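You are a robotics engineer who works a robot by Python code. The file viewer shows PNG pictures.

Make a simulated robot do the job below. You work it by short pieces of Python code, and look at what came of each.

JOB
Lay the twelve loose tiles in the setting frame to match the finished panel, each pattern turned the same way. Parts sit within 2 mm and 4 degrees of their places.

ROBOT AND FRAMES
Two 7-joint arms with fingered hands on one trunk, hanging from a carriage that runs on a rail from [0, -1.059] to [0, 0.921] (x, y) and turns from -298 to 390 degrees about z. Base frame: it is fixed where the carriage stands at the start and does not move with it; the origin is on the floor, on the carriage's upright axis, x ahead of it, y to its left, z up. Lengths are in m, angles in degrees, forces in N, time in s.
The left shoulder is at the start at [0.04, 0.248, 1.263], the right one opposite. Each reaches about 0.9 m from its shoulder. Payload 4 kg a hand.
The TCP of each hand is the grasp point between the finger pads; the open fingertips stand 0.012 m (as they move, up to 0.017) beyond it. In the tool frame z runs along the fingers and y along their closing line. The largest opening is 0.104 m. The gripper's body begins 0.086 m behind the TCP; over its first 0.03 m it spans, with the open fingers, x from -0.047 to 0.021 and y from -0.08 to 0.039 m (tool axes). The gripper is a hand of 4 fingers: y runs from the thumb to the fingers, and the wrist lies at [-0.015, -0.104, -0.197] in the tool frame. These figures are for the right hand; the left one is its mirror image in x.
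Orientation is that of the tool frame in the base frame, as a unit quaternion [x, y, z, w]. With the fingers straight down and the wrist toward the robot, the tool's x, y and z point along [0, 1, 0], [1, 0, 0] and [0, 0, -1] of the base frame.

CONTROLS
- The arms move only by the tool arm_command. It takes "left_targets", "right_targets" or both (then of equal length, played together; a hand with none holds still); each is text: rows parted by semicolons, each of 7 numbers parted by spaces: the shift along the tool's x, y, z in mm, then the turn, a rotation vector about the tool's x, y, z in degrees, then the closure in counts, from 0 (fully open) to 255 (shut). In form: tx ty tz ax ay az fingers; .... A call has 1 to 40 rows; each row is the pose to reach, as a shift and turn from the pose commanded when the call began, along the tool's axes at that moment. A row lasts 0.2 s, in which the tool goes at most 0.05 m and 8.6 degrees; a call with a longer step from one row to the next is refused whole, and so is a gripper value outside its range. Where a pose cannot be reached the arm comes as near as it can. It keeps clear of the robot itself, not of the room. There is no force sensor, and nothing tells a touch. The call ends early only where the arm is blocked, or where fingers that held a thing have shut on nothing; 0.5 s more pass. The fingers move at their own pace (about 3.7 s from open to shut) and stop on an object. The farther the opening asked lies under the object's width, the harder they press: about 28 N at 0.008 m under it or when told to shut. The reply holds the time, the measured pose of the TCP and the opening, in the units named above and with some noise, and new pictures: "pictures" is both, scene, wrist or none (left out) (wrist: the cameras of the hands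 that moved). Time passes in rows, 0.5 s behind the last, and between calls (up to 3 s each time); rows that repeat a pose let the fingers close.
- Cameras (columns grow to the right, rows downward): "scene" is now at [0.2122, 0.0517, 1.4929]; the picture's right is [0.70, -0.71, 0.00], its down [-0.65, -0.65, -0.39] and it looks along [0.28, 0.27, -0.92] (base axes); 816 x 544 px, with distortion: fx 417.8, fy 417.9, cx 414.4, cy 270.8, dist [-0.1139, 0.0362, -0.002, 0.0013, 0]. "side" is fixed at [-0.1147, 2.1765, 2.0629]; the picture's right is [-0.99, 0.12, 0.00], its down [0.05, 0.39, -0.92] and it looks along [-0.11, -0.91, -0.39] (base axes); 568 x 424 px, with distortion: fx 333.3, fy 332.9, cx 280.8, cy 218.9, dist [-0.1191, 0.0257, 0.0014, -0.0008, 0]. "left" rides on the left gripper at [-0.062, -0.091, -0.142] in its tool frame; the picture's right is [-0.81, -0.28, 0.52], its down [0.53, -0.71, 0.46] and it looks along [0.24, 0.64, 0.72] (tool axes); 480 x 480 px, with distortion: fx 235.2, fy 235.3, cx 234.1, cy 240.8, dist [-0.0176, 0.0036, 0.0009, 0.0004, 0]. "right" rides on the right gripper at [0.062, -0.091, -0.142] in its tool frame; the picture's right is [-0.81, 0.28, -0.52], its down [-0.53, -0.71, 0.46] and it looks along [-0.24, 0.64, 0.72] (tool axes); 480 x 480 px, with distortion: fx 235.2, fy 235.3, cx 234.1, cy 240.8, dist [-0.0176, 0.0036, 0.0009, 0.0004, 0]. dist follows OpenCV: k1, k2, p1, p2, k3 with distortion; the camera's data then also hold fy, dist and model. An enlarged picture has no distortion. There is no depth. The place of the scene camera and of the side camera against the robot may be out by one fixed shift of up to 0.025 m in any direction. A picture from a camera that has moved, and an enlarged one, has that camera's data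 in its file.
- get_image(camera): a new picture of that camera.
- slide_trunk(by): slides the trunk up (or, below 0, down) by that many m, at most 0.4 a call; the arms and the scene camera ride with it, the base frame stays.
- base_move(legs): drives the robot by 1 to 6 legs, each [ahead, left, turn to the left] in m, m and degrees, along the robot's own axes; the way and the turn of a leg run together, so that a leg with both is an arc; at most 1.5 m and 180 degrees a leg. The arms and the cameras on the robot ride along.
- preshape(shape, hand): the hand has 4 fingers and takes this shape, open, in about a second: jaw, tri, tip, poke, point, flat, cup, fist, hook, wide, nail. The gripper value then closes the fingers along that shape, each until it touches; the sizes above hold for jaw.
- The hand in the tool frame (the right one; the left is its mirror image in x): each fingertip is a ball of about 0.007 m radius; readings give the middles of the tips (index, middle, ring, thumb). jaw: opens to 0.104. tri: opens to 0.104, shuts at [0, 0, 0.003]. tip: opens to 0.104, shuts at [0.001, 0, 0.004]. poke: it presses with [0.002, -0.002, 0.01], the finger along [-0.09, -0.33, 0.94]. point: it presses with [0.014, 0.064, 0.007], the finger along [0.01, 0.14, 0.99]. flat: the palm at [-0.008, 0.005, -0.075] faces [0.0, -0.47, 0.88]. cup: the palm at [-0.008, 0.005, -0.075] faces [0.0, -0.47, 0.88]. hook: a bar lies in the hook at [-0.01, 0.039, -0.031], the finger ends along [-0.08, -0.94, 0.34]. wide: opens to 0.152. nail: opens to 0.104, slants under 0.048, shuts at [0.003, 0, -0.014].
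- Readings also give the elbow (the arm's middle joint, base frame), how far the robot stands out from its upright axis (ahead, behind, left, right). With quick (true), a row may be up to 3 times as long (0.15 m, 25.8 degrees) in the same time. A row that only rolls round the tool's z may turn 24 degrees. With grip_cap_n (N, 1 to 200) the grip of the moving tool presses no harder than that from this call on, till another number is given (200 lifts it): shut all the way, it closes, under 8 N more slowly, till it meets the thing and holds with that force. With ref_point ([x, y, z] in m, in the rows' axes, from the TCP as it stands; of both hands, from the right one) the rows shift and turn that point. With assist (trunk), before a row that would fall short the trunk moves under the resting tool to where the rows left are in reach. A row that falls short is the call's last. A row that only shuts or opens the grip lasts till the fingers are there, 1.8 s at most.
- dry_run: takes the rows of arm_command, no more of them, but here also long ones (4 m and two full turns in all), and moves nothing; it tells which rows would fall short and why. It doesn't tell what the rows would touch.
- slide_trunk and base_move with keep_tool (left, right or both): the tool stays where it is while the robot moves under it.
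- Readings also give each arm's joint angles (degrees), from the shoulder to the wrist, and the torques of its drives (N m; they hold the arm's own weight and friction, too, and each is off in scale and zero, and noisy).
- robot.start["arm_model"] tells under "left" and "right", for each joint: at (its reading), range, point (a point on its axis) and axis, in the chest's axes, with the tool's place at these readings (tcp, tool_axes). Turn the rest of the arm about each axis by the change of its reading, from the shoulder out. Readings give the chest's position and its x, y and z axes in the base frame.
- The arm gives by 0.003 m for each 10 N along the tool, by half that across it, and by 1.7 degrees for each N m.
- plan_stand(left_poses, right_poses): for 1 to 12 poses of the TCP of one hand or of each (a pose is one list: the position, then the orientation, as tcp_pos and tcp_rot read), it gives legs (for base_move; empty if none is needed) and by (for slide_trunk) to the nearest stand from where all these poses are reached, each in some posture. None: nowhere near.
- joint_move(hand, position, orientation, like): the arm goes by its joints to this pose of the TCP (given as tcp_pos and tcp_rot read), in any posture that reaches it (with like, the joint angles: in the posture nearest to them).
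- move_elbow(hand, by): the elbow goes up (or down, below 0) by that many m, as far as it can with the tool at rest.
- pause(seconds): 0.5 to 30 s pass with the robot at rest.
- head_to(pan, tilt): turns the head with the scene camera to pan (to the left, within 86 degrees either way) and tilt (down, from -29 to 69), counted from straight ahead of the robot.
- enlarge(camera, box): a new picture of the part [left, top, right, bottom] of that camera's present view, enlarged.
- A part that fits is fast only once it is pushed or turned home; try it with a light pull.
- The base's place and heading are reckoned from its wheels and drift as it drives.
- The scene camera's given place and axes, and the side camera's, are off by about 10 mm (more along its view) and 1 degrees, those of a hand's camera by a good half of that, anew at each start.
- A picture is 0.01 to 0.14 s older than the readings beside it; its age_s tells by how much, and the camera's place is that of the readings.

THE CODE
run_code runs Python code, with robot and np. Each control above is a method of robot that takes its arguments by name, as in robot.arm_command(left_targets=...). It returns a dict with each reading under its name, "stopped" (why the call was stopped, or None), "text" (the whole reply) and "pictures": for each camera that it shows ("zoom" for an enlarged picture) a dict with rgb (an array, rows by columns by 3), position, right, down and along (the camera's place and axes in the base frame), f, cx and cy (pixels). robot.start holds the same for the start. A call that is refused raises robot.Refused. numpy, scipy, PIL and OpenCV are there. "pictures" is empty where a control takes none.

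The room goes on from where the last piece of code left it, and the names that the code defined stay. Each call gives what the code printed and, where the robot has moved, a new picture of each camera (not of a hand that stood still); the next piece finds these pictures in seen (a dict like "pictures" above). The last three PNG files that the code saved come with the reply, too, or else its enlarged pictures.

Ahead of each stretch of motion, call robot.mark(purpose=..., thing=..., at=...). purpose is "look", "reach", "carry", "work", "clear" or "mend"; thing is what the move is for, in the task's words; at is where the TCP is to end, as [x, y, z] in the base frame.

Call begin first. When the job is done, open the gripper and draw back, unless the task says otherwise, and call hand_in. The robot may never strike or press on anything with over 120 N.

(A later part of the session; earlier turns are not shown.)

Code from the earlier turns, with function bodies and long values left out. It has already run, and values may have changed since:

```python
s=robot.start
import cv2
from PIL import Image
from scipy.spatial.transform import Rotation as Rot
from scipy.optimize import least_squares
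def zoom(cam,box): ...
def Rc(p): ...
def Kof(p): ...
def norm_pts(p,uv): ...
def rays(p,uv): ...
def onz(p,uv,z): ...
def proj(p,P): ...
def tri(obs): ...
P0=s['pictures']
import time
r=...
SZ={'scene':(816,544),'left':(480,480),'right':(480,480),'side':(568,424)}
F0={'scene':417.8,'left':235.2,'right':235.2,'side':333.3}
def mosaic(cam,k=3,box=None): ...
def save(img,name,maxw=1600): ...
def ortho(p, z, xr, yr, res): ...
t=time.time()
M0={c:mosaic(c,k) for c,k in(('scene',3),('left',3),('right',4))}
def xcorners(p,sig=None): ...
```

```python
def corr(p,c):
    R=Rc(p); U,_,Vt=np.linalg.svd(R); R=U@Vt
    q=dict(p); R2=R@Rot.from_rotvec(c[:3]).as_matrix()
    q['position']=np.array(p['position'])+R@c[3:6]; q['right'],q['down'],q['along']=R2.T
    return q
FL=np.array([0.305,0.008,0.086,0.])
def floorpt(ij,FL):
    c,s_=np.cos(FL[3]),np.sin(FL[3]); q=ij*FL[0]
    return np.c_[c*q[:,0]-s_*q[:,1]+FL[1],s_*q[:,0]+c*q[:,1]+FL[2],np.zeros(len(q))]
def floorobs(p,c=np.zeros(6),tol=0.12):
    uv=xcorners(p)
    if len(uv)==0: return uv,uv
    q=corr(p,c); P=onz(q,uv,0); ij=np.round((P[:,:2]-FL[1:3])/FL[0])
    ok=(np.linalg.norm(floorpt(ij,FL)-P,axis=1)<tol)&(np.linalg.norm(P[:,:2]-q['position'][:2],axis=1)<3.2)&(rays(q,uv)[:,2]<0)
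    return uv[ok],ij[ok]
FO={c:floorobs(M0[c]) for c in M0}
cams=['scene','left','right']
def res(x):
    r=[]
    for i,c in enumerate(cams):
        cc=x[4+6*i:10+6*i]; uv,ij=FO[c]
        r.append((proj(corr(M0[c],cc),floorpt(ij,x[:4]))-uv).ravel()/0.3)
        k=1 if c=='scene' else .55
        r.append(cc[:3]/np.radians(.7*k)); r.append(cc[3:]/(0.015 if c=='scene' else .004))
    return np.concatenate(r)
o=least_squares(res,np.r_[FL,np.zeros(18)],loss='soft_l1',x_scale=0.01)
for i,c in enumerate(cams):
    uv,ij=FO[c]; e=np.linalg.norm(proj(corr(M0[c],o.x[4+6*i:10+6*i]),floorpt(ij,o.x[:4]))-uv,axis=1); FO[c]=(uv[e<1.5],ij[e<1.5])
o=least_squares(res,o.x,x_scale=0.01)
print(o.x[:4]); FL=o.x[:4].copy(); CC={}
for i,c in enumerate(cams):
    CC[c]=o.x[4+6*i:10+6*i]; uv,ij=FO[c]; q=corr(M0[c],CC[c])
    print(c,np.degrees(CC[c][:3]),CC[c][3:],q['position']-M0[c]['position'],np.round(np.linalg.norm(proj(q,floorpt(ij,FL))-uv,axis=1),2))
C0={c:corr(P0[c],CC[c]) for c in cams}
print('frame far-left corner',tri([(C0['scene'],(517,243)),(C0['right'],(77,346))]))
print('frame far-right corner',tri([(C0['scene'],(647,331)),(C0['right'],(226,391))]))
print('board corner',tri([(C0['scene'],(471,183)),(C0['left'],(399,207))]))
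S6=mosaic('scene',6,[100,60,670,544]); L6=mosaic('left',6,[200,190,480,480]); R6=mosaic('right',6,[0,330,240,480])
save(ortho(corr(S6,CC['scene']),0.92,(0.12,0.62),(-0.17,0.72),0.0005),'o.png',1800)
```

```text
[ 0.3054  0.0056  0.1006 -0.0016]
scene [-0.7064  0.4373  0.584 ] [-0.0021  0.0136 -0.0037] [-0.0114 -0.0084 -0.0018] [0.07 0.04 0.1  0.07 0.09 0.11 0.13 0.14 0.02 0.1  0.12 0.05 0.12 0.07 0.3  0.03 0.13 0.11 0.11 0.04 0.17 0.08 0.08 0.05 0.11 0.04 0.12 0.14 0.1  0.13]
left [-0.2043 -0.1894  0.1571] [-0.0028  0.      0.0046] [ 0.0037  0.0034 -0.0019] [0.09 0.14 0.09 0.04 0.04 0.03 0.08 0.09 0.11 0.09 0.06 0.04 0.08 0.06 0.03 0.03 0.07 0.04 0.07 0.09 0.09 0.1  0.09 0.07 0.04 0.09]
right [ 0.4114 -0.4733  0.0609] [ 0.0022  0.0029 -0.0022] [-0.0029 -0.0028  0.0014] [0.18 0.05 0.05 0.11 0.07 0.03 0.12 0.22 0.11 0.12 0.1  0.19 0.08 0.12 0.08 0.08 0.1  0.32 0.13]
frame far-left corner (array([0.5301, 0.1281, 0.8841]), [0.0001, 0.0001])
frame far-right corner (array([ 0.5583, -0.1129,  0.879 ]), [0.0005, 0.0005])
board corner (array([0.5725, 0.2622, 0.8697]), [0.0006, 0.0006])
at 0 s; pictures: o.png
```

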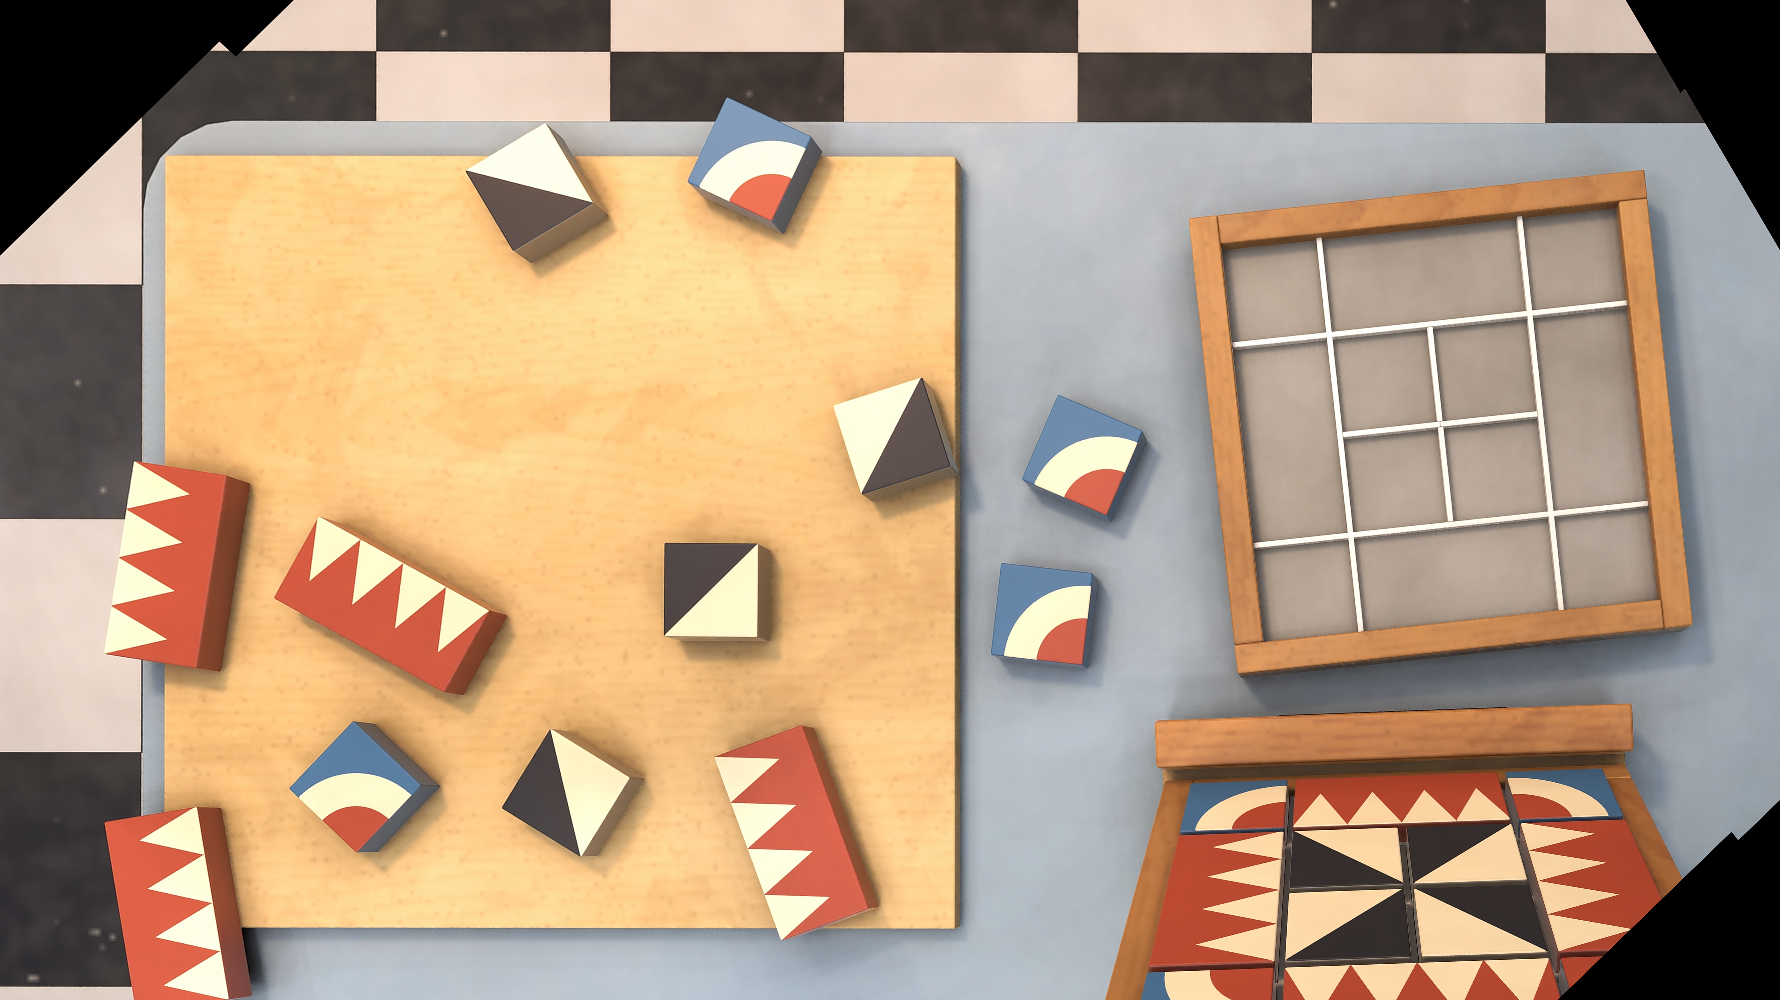

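```python
TA,TL,TH=0.050,0.104,0.016
def seg(a,b,n,m=0.1):
    a=np.array(a,float);b=np.array(b,float);t=np.linspace(m,1-m,n)[:,None]
    return np.c_[a+(b-a)*t,np.tile((b-a)/np.linalg.norm(b-a),(n,1))]
def outline(kind,a=None,L=None,z=0,n=14):
    a=TA if a is None else a; L=TL if L is None else L
    hx,hy=a/2,(L if kind=='E' else a)/2
    c=[(-hx,-hy,z),(hx,-hy,z),(hx,hy,z),(-hx,hy,z)]
    return [seg(c[i],c[(i+1)%4],n) for i in range(4)]
def Tof(x):
    R=Rot.from_euler('z',x[3]).as_matrix()
    if len(x)>=6: R=Rot.from_rotvec([x[4],x[5],0]).as_matrix()@R
    return R,np.array(x[:3])
def xf(E,x):
    R,t=Tof(x); return np.c_[E[:,:3]@R.T+t,E[:,3:6]@R.T]
def measure(p,E,rng,minG=4):
    if '_f' not in p: p['_f']=cv2.GaussianBlur(p['rgb'].astype(np.float32),(0,0),0.8)
    uv=proj(p,E[:,:3]); t=proj(p,E[:,:3]+1e-4*E[:,3:6])-uv; t/=np.linalg.norm(t,axis=1,keepdims=True); n=np.c_[-t[:,1],t[:,0]]
    ss=np.arange(-rng-2,rng+2.01,0.5); pr=0
    for o in(-2,-1,0,1,2):
        q=(uv[:,None]+o*t[:,None]+ss[None,:,None]*n[:,None]).astype(np.float32)
        pr=pr+cv2.remap(p['_f'],q[...,0],q[...,1],cv2.INTER_LINEAR)/5
    g=np.linalg.norm(np.gradient(pr,0.5,axis=1),axis=2)
    w=g*np.exp(-0.5*(ss/(rng*1.0))**2); w[:,:4]=0; w[:,-4:]=0
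    i=w.argmax(1); d=np.zeros(len(E)); G=g[np.arange(len(E)),i]
    for k in range(len(E)):
        sl=slice(max(i[k]-3,0),i[k]+4); ww=np.maximum(g[k,sl]-0.5*G[k],0); d[k]=(ww*ss[sl]).sum()/max(ww.sum(),1e-9)
    H,W=p['rgb'].shape[:2]; m=rng+6
    ok=(G>minG)&(uv[:,0]>m)&(uv[:,1]>m)&(uv[:,0]<W-m)&(uv[:,1]<H-m)&(pr.sum(2).min(1)>2)
    return uv+d[:,None]*n,n,ok
def efit(pics,model,x0,free,rngs=(14,8,4,3),prior=None,fs=0.7):
    x=np.array(x0,float); free=list(free)
    for rng in rngs:
        ms=[]
        for p in pics:
            E=model(x,p); uv,n,ok=measure(p,E,rng)
            if E.shape[1]>6: ok&=E[:,6]>0
            ms.append((uv,n,ok))
        def r(v):
            y=x.copy(); y[free]=v
            out=[((proj(p,model(y,p)[:,:3])-uv)*n).sum(1)[ok] for p,(uv,n,ok) in zip(pics,ms)]
            if prior: out.append(prior(y))
            return np.concatenate(out)
        o=least_squares(r,x[free],loss='cauchy',f_scale=max(fs,rng/5),x_scale=1e-3); x[free]=o.x
    return x,float(np.median(np.abs(o.fun))),int((np.abs(o.fun)<1.5).sum()),len(o.fun)
S6c,L6c,R6c=corr(S6,CC['scene']),corr(L6,CC['left']),corr(R6,CC['right'])
def fromortho(u,v,z): 
    P=np.array([0.62-v*0.0005,0.72-u*0.0005,0.92]); o=S6c['position']; return o+(P-o)*(z-o[2])/(0.92-o[2])
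# name: centre px, px of a reference direction (E: toward triangle tips; C: red corner; M: black corner)
init={'E1':((166,564),(212,571)),'E2':((382,604),(360,646)),'E3':((167,910),(121,918)),'E4':((792,833),(836,817)),
'C1':((750,159),(773,220)),'C2':((1083,456),(1107,515)),'C3':((1042,614),(1083,664)),'C4':((355,787),(357,852)),
'M1':((529,187),(513,251)),'M2':((892,436),(950,466)),'M3':((711,590),(665,544)),'M4':((566,792),(502,807))}
T={}
for k,(c,d) in init.items():
    z=0.876 if k in('C2','C3') else 0.886
    a=fromortho(*c,z);b=fromortho(*d,z); ang=np.degrees(np.arctan2(b[1]-a[1],b[0]-a[0]))-{'E':0,'C':225,'M':135}[k[0]]
    x0=np.r_[a,np.radians(ang),0.05,0.104]
    two=k in('E1','E2','C1','M1','M2','M3')
    mod=lambda x,p,k=k: xf(np.vstack(outline(k[0],x[4],x[5])),x[:4])
    x,e,n,N=efit([S6c,L6c] if two else [S6c],mod,x0,[0,1,3,4]+([2] if two else [])+([5] if k[0]=='E' else []))
    T[k]=x[:4]; print(k,x[:3],round((np.degrees(x[3])+180)%360-180,2),x[4:]*1000,round(e,2),n,N)
def crop(p,P,r,scale=2,E=None):
    c=proj(p,P)[0]; M=np.array([[scale,0,scale*(r-c[0])],[0,scale,scale*(r-c[1])]],float)
    im=cv2.warpAffine(p['rgb'],M,(int(2*r*scale),int(2*r*scale)),flags=cv2.INTER_CUBIC if scale>=1 else cv2.INTER_AREA)
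    if E is not None:
        if E.shape[1]>6: E=E[E[:,6]>0]
        for q in proj(p,E[:,:3]):
            q=M@np.r_[q,1]
            if np.abs(q).max()<1e4: cv2.circle(im,(int(q[0]*16),int(q[1]*16)),20,(0,255,0),-1,cv2.LINE_AA,4)
    return im
save(np.vstack([np.hstack([crop(p,T[k][:3],180,1.5,xf(np.vstack(outline(k[0],n=5)),T[k])) for k in('M1','C1','E1')]) for p in(S6c,L6c)]),'a.png',1700)
```

```text
E1 [0.3467 0.6768 0.8825] -98.89 [ 49.7251 103.4506] 0.19 81 95
E2 [0.325  0.561  0.8835] 150.98 [ 49.729  103.9296] 0.31 84 112
E3 [0.1627 0.6723 0.886 ] 99.47 [ 49.6546 103.6033] 0.05 56 56
E4 [0.204  0.3413 0.886 ] -69.97 [ 49.2359 103.6663] 0.06 56 56
C1 [0.5627 0.3654 0.8829] -25.07 [ 49.836 104.   ] 0.46 111 112
C2 [0.4077 0.1896 0.876 ] -23.17 [ 49.6296 104.    ] 0.08 56 56
C3 [0.3221 0.2115 0.876 ] -6.53 [ 49.6266 104.    ] 0.11 56 56
C4 [0.2283 0.5726 0.886 ] -43.63 [ 49.4099 104.    ] 0.12 56 56
M1 [0.548  0.4829 0.8819] 30.79 [ 49.9484 104.    ] 0.28 105 112
M2 [0.4155 0.2895 0.8824] 107.71 [ 49.8966 104.    ] 0.14 77 93
M3 [0.3327 0.3858 0.8827] -90.49 [ 49.9095 104.    ] 0.13 82 110
M4 [0.2252 0.4609 0.886 ] -31.68 [ 49.5261 104.    ] 0.04 56 56
at 0 s; pictures: a.png
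```

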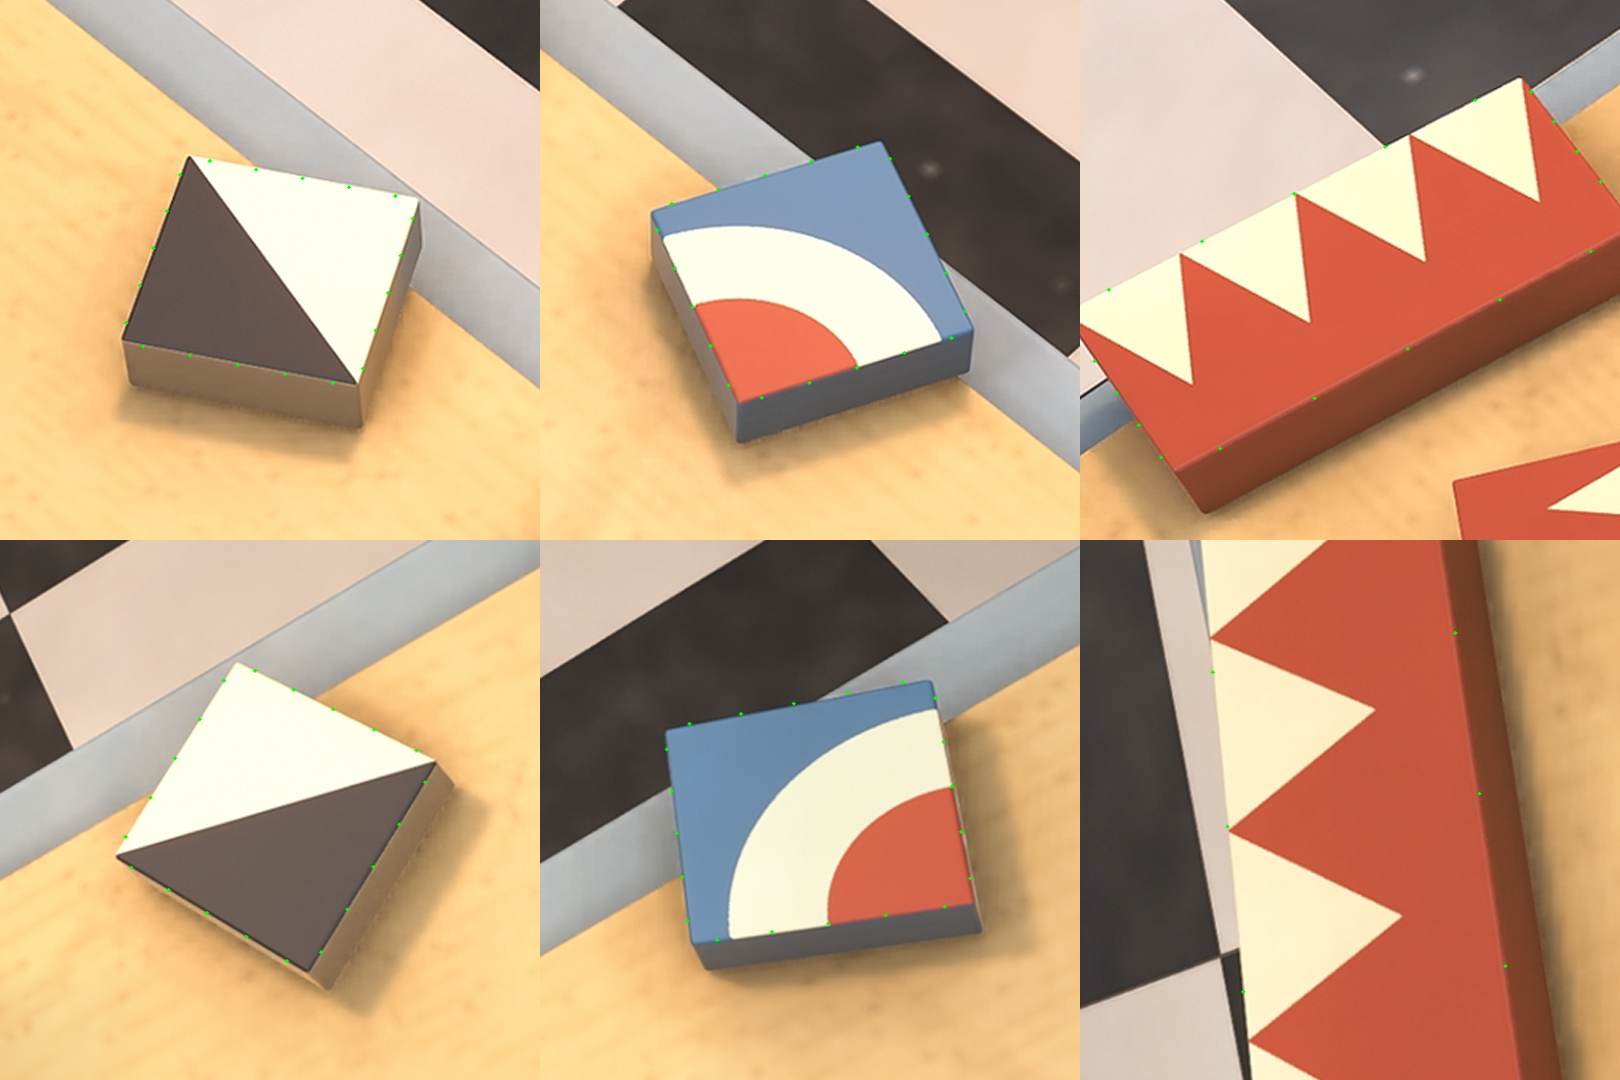

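```python
PAT=dict(r1=0.0245,r2=0.043,o=0.0247,tipx=0.0055,hb=0.0517)
def pattern(kind,P=None,n=14):
    P=P or PAT
    if kind=='M': return [seg((-.025,-.025,0),(.025,.025,0),2*n,.08)]
    if kind=='C':
        out=[]
        for r in(P['r1'],P['r2']):
            a=np.radians(np.linspace(7,83,n)); out.append(np.c_[-P['o']+r*np.cos(a),-P['o']+r*np.sin(a),0*a,-np.sin(a),np.cos(a),0*a])
        return out
    out=[];w=P['hb']/2
    for i in range(4):
        y0=-P['hb']+i*w
        out+= [seg((-P['o'],y0,0),(P['tipx'],y0+w/2,0),max(3,n//2),.2),seg((-P['o'],y0+w,0),(P['tipx'],y0+w/2,0),max(3,n//2),.2)]
    return out
NRM=np.array([[0,-1,0],[1,0,0],[0,1,0],[-1,0,0.]])
def bottoms(kind,x,p,h,a=None,L=None,thr=0.15):
    R,t=Tof(x); out=[]
    for e,nn in zip(outline(kind,a,L,-h),NRM):
        E=xf(e,x); v=p['position']-E[:,:3].mean(0); v/=np.linalg.norm(v)
        out.append(np.c_[E,np.full(len(E),float(v@(R@nn)>thr))])
    return np.vstack(out)
def one(E): return np.c_[E,np.ones(len(E))]
for k in T:
    z=0.8827 if k not in('C2','C3') else 0.8737
    x0=np.r_[T[k],0.0498,0.1038,0.014,0.0245,0.043,0.0055,0.0517]
    o_=S6c['position']; x0[:3]=o_+(x0[:3]-o_)*(z-o_[2])/(x0[2]-o_[2])
    def mod(x,p,k=k):
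        P=dict(r1=x[7],r2=x[8],o=0.0247,tipx=x[9],hb=x[10])
        return np.vstack([one(xf(np.vstack(outline(k[0],x[4],x[5])+pattern(k[0],P)),x[:4])),bottoms(k[0],x[:4],p,x[6],x[4],x[5])])
    fr=[0,1,3,4,6]+{'E':[5,9,10],'C':[7,8],'M':[]}[k[0]]
    x,e,n,N=efit([S6c],mod,x0,fr,rngs=(6,4,3,3)); T[k]=x[:4]
    print(k,x[:3],round((np.degrees(x[3])+180)%360-180,2),np.round(x[4:]*1000,2),round(e,2),n,N)
save(np.hstack([crop(S6c,[0.52,0.10,0.875],150,3),crop(R6c,[0.50,0.08,0.875],225,2)]),'a.png',1800)
save(np.hstack([crop(S6c,[0.52,-0.08,0.875],150,3),crop(S6c,[0.33,-0.10,0.875],150,3)]),'b.png',1800)
```

```text
E1 [0.3469 0.6765 0.8827] -98.86 [ 49.8  104.07  13.4   24.5   43.     6.84  52.11] 0.13 126 126
E2 [0.3259 0.5616 0.8827] 151.06 [ 49.75 103.19  14.15  24.5   43.     7.7   52.12] 0.14 112 126
E3 [0.1626 0.6757 0.8827] 99.48 [ 49.93 104.18  13.18  24.5   43.     8.36  52.17] 0.22 126 126
E4 [0.204  0.343  0.8827] -69.97 [ 49.51 104.23  13.8   24.5   43.     7.43  52.18] 0.1 126 126
C1 [0.5629 0.3654 0.8827] -25.03 [ 49.74 103.8   13.27  24.92  42.54   5.5   51.7 ] 0.13 111 112
C2 [0.4085 0.1901 0.8737] -23.2 [ 49.81 103.8   14.61  24.69  42.28   5.5   51.7 ] 0.15 101 105
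C3 [0.3225 0.2121 0.8737] -6.44 [ 49.82 103.8   15.1   24.68  42.27   5.5   51.7 ] 0.13 94 97
C4 [0.2285 0.5755 0.8827] -43.68 [ 49.68 103.8   13.22  24.7   42.27   5.5   51.7 ] 0.12 112 112
M1 [0.5482 0.4826 0.8827] 30.83 [ 49.82 103.8   15.28  24.5   43.     5.5   51.7 ] 0.35 110 112
M2 [0.4155 0.2895 0.8827] 107.74 [ 49.84 103.8   13.23  24.5   43.     5.5   51.7 ] 0.29 102 104
M3 [0.3335 0.3858 0.8827] -90.53 [ 49.81 103.8   15.45  24.5   43.     5.5   51.7 ] 0.11 98 98
M4 [0.2253 0.4632 0.8827] -31.67 [ 49.79 103.8   13.2   24.5   43.     5.5   51.7 ] 0.2 102 103
at 0 s; pictures: a.png, b.png
```

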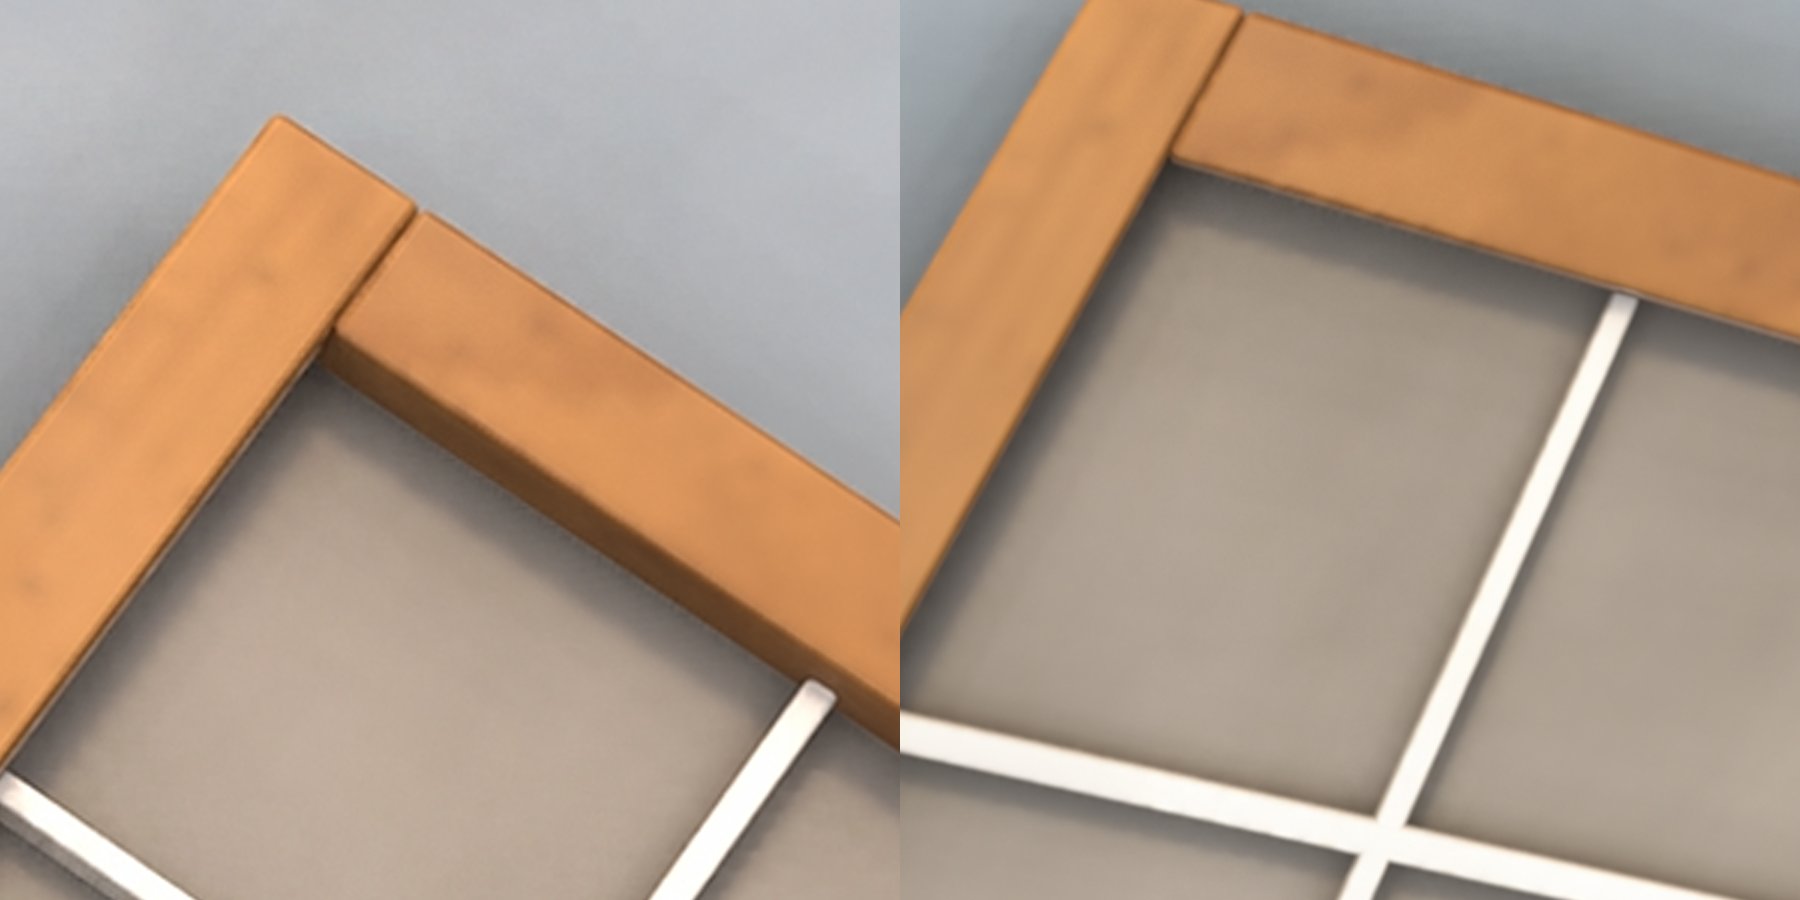

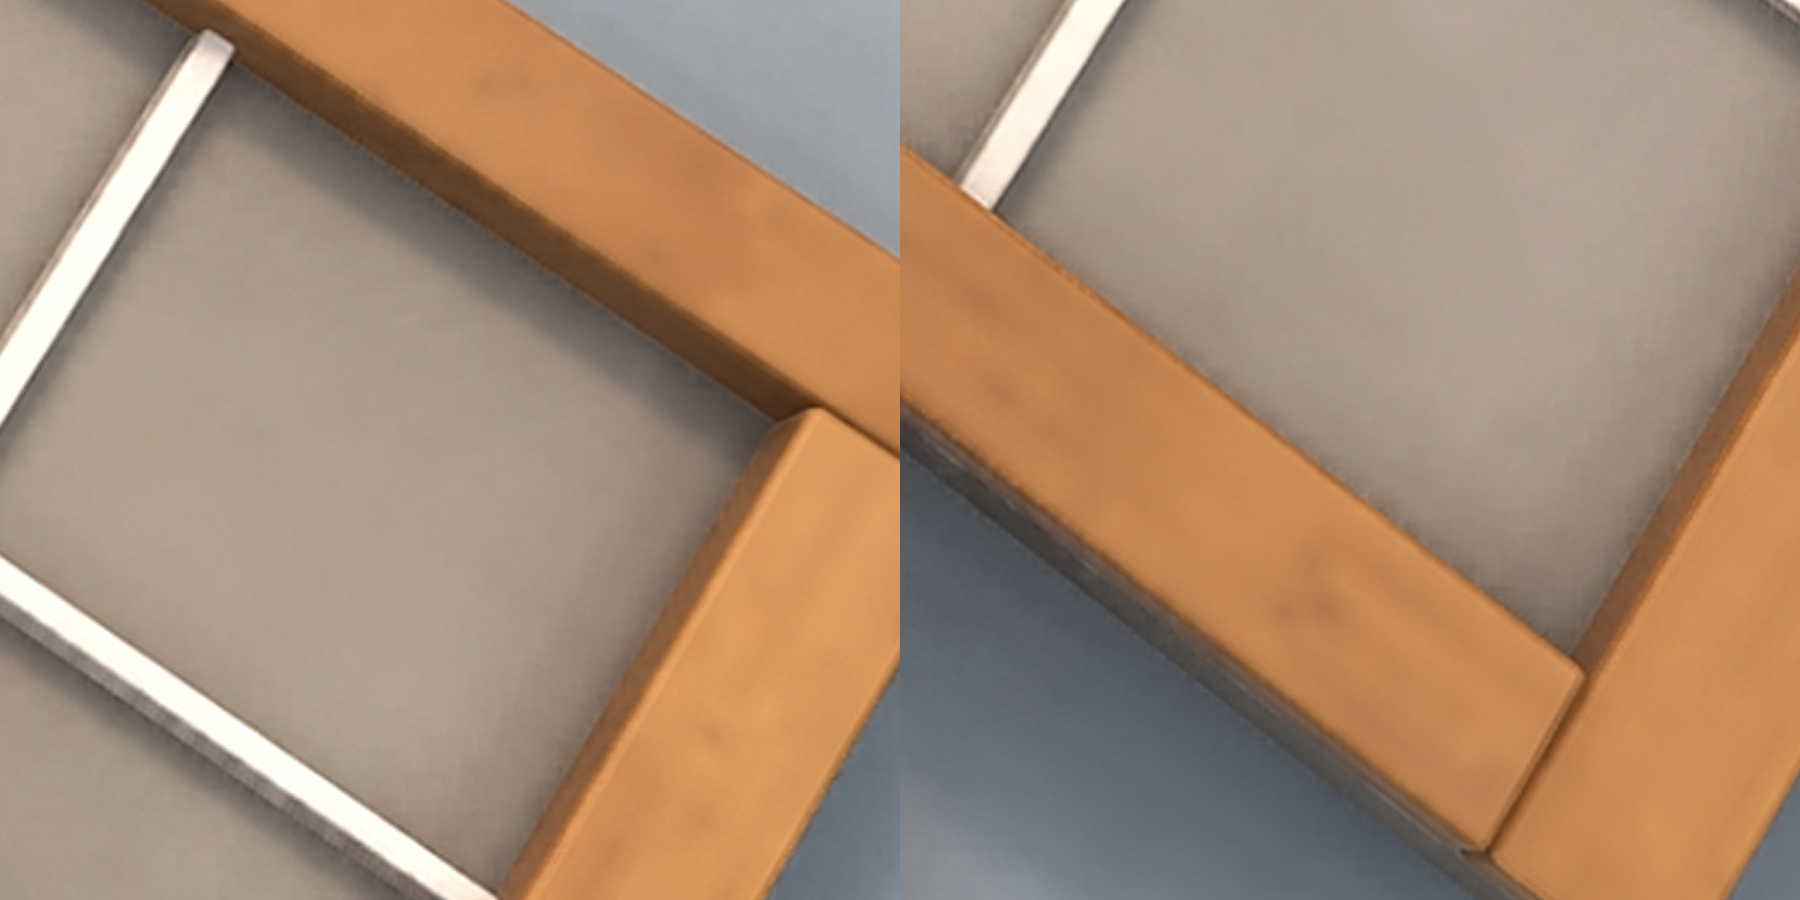

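```python
PAT.update(r1=0.0250,r2=0.0426,o=0.0249,tipx=0.0075,hb=0.052)
TA,TL,TH=0.0498,0.1038,0.0135
def rot4(Es):
    out=[]
    for k in range(4):
        out+=[xf(e,[0,0,0,k*np.pi/2]) for e in Es]
    return out
def ribs(pt,w,n=6):
    E=[]
    for sg in(-1,1):
        E.append(seg((0,sg*w/2,0),(pt,sg*w/2,0),n,.15))
        for j in(-2,-1,0,1): E.append(seg((pt+sg*w/2,j*pt,0),(pt+sg*w/2,(j+1)*pt,0),n,.15))
    return np.vstack(rot4(E))
c=fromortho(1440,424,0.875)
x0=np.r_[c,np.radians(6),0.054,0.0025]
x,e,n,N=efit([S6c],lambda x,p:xf(ribs(x[4],x[5]),x[:4]),x0,[0,1,3,4,5],rngs=(4,4,3,3)); print(x,e,n,N)
Xc,_=tri([(S6c,proj(S6c,xf(np.array([[x[4],x[4],0,1,0,0]]),x[:4])[:,:3])),(R6c,proj(R6c,[0.50,0.08,0.875])+(np.array([1387-900,843])-450)/2)]); print(Xc,_)
o_=S6c['position']; k_=(Xc[2]-o_[2])/(x[2]-o_[2]); x[:3]=o_+(x[:3]-o_)*k_; x[4]*=k_
x,e,n,N=efit([S6c,R6c],lambda x,p:xf(ribs(x[4],x[5]),x[:4]),x,[0,1,2,3,4,5],rngs=(4,4,3,3)); print(np.round(x[:3]*1000,2),np.degrees(x[3]),x[4:]*1000,e,n,N)
FR=x[:4].copy(); PT,RW=x[4:6]
def inframe(P): R,t=Tof(FR); return (np.asarray(P)-t)@R
def ca(u,v): return proj(S6c,[0.52,0.10,0.875])+(np.array([u,v])-450)/3
def cb(u,v): return proj(R6c,[0.50,0.08,0.875])+(np.array([u-900,v])-450)/2
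def cc_(u,v): return proj(S6c,[0.52,-0.08,0.875])+(np.array([u,v])-450)/3
for a,b in(((421,208),(1246,11)),((334,326),(1168,158))):
    X,e=tri([(S6c,ca(*a)),(R6c,cb(*b))]); print('rim',inframe(X)*1000,e)
def onplane(p,uv,axis,val):
    R,t=Tof(FR); d=rays(p,uv)[0]@R; o=inframe(p['position']); return (o+d*(val-o[axis])/d[axis])*1000
for h in(0.107,0.1075,0.108):
    print(h,'bed',onplane(S6c,ca(600,565),0,h),onplane(S6c,cc_(500,240),0,h),'rim top',onplane(S6c,ca(600,513),0,h),'rib end',onplane(S6c,ca(822,688),0,h))
# rib side height
print(onplane(S6c,cc_(250,757),1,-PT+RW/2),onplane(S6c,cc_(250,757),0,PT-RW/2),onplane(S6c,cc_(250,775),0,PT-RW/2))
```

```text
[ 0.4245 -0.0033  0.875   0.1066  0.0544  0.0029] 0.1592430669496221 240 240
[0.4707 0.0562 0.88  ] [0.0003, 0.0003]
[422.88  -2.92 879.45] 6.103030762816465 [53.9886  2.8947] 0.18569926276947354 359 359
rim [121.7976 106.4785   3.4998] [0.0, 0.0]
rim [106.1138 106.1608   5.5283] [0.0, 0.0]
0.107 bed [107.      75.5475  -5.8488] [107.     -81.8194  -4.1919] rim top [107.      78.1046   2.268 ] rib end [107.      53.911   -1.9638]
0.1075 bed [107.5     75.5566  -6.8048] [107.5    -82.0539  -5.1454] rim top [107.5     78.1177   1.3246] rib end [107.5     53.8867  -2.9138]
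0.108 bed [108.      75.5658  -7.7608] [108.     -82.2883  -6.0988] rim top [108.      78.1308   0.3812] rib end [108.      53.8624  -3.8638]
[ -3.0611 -52.5412 128.0161] [ 52.5412 -84.4492   1.7025] [ 52.5412 -85.8998  -1.2773]
at 0 s; pictures: none, as the robot has not moved
```

```python
def TCP(r,h): return np.array(r[h+'_tcp_pos']),Rot.from_quat(r[h+'_tcp_rot']).as_matrix()
def zat(cam,P,k=6,base=None):
    if base is None: base=robot.get_image(camera=cam)['pictures'][cam]
    c=CC.get(cam,np.zeros(6)); uv=proj(corr(base,c),P)[0]; W,H=SZ[cam]; w,h=W/k,H/k
    x=min(max(uv[0]-w/2,0),W-w); y=min(max(uv[1]-h/2,0),H-h)
    return corr(zoom(cam,[x,y,x+w,y+h]),c)
pl,Rl=TCP(s,'left'); pr,Rr=TCP(s,'right')
a=zat('scene',pr+Rr@[0,-.058,-.005])['rgb']; b=zat('scene',pl+Rl@[0,-.058,0])['rgb']
save(np.hstack([a,b]),'a.png')
a=zat('left',pl+Rl@[0,-.058,-.005])['rgb']; b=zat('left',pl+Rl@[0.01,.058,-.005])['rgb']; c=zat('side',pl+Rl@[0,0,-.03],8)['rgb']
save(np.hstack([a,b,cv2.resize(c,(648,480))]),'b.png')
save(crop(S6c,[0.22,0.0,1.0],800,0.8),'c.png')
```

```text
at 0 s; pictures: a.png, b.png, c.png
```

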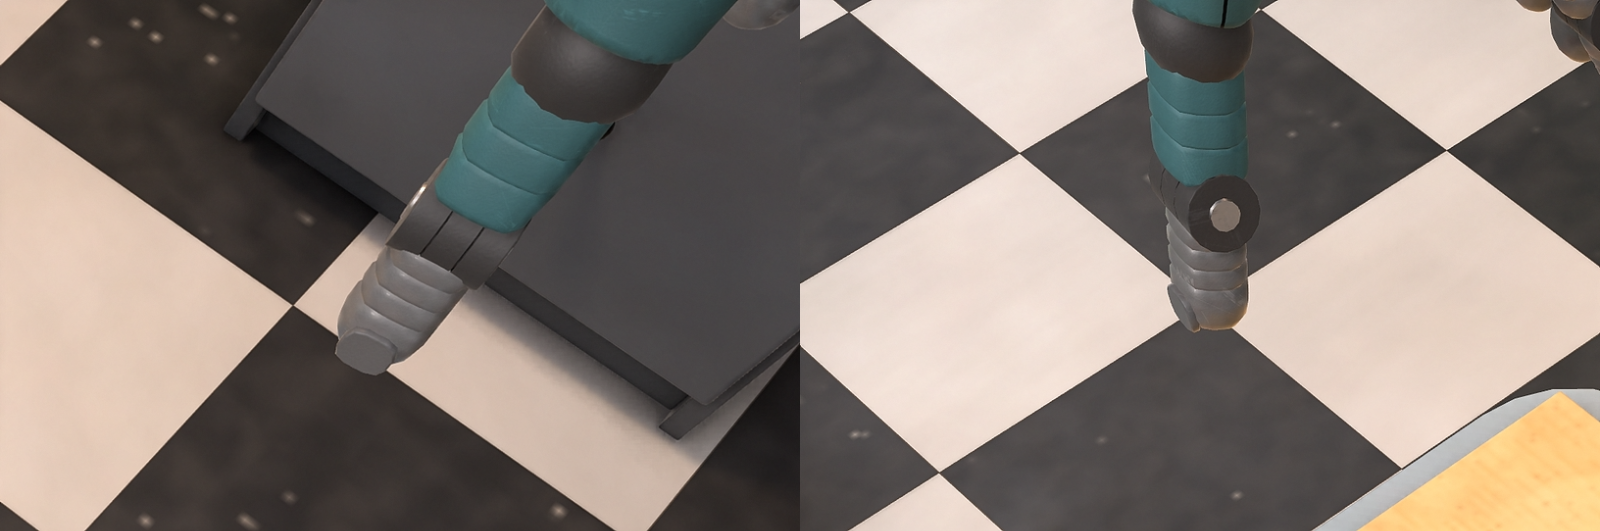

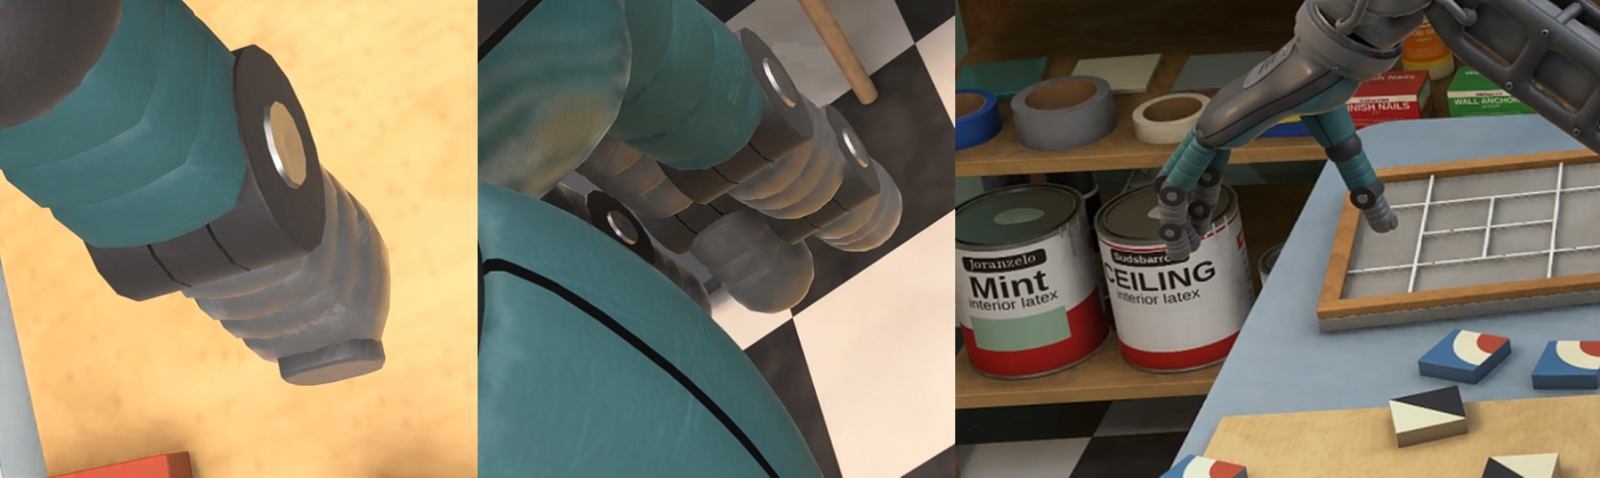

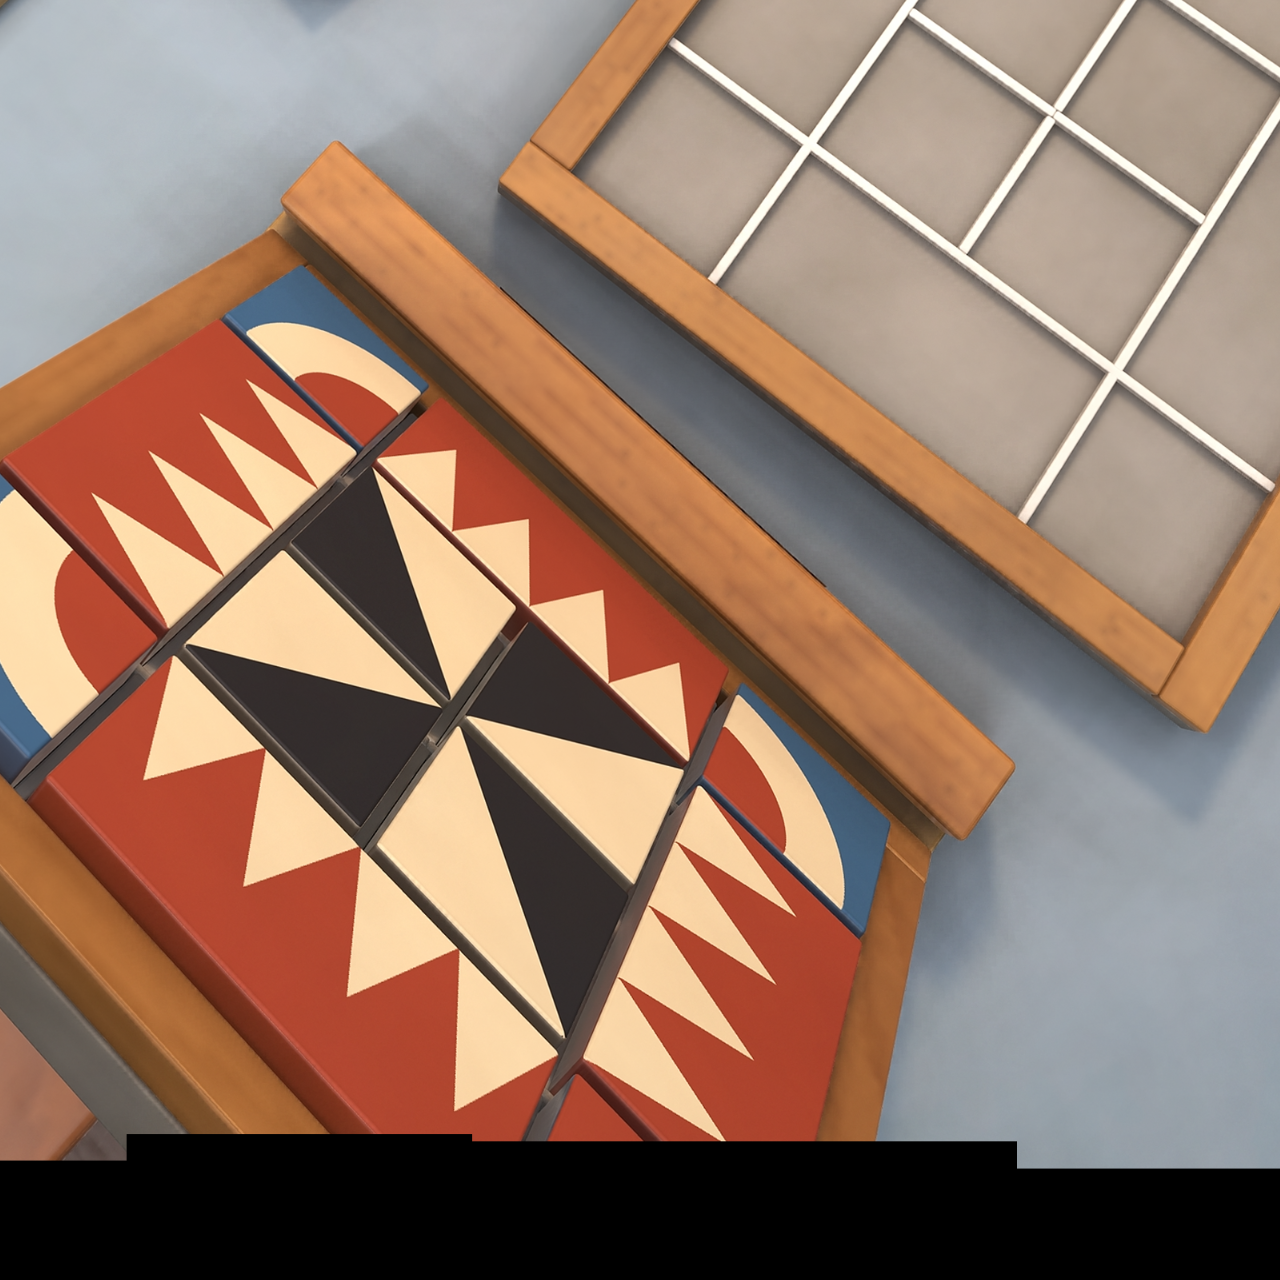

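```python
def cp(u,v): return proj(S6c,[0.22,0.0,1.0])[0]+(np.array([u,v])-640)/0.8
obj=np.array([[106,106],[106,-106],[106,56],[106,-52],[-52,52],[-106,52],[-52,-52],[52,-106],[-52,106],[2,2]])/1000.
img=np.array([cp(306,266),cp(889,823),cp(428,385),cp(729,670),cp(186,644),cp(50,775),cp(564,1037),cp(860,940),cp(4,460),cp(450,699)])
ok,rv,tv=cv2.solvePnP(np.c_[obj,np.zeros(len(obj))],img,Kof(S6c),None)
Rp=Rc(S6c)@cv2.Rodrigues(rv)[0]; tp=S6c['position']+Rc(S6c)@tv.ravel()
print(Rp,tp,np.abs(proj(S6c,np.c_[obj,np.zeros(len(obj))]@Rp.T+tp)-img).max())
for a in(-1,1):
    for b in(-1,1): print(tp+Rp@[a*.122,b*.122,-.006])
g=np.linspace(.13,-.13,520); X,Y=np.meshgrid(g,g,indexing='ij'); uv=proj(S6c,np.c_[X.ravel(),Y.ravel(),0*X.ravel()]@Rp.T+tp).reshape(520,520,2).astype(np.float32)
PANEL=cv2.remap(S6c['rgb'],uv[...,0],uv[...,1],cv2.INTER_CUBIC); save(PANEL,'a.png')
AM=s['arm_model']
def Rphi(phi):
    a=np.radians(phi); y=np.array([np.cos(a),np.sin(a),0]); z=np.array([0,0,-1.]); return np.c_[np.cross(y,z),y,z]
def rodr(a,t):
    K=np.array([[0,-a[2],a[1]],[a[2],0,-a[0]],[-a[1],a[0],0]]); return np.eye(3)+np.sin(t)*K+(1-np.cos(t))*K@K
def fk(h,q,chest):
    m=AM[h]; R=np.eye(3); t=np.array(chest,float); pts=[];ax=[]
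    for i in range(7):
        a=np.array(m['axis'][i]); a/=np.linalg.norm(a); p=np.array(m['point'][i])
        pts.append(R@p+t); ax.append(R@a); Ri=rodr(a,np.radians(q[i]-m['at'][i])); t=t+R@(p-Ri@p); R=R@Ri
    return R@np.array(m['tcp'])+t,R@np.array(m['tool_axes']).T,np.array(pts),np.array(ax)
def rowtxt(p0,R0,poses):
    out=[]
    for p,R,g in poses:
        d=R0.T@(np.asarray(p)-p0)*1000; a=np.degrees(Rot.from_matrix(R0.T@R).as_rotvec())
        out.append(' '.join(f'{v:.3f}' for v in np.r_[d,a])+f' {int(round(g))}')
    return '; '.join(out)
r=robot.dry_run(left_targets=rowtxt(pl,Rl,[([0.33,0.4,0.95],Rphi(-80),0),([0.34,0.2,0.95],Rphi(-170),0)]))
print(r)
print(robot.plan_stand(left_poses=[[0.34,-0.01,0.89]+Rot.from_matrix(Rphi(-174)).as_quat().tolist(),[0.163,0.676,0.885]+Rot.from_matrix(Rphi(-80)).as_quat().tolist()]))
```

```text
[[ 0.5015 -0.0348  0.8645]
 [ 0.017   0.9994  0.0303]
 [-0.865  -0.0005  0.5018]] [0.1802 0.0193 0.9907] 3.9474180788429294
[ 0.1181 -0.1048  1.0932]
[0.1096 0.139  1.0931]
[ 0.2405 -0.1007  0.8822]
[0.232  0.1432 0.8821]
{'stopped': None, 'text': 'every row is in reach\nleft fingertips at the last pose, as now bent (base frame): [[0.281, 0.196, 0.947], [0.283, 0.179, 0.945], [0.285, 0.162, 0.949], [0.398, 0.21, 0.947]]', 'every row is in reach': '', 'left fingertips at the last pose, as now bent (base frame)': [[0.281, 0.196, 0.947], [0.283, 0.179, 0.945], [0.285, 0.162, 0.949], [0.398, 0.21, 0.947]], 'pictures': {}}
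{'stopped': None, 'text': 'legs: []\nby: -0.1', 'legs': [], 'by': -0.1, 'pictures': {}}
at 0 s; pictures: scene, side, a.png
```

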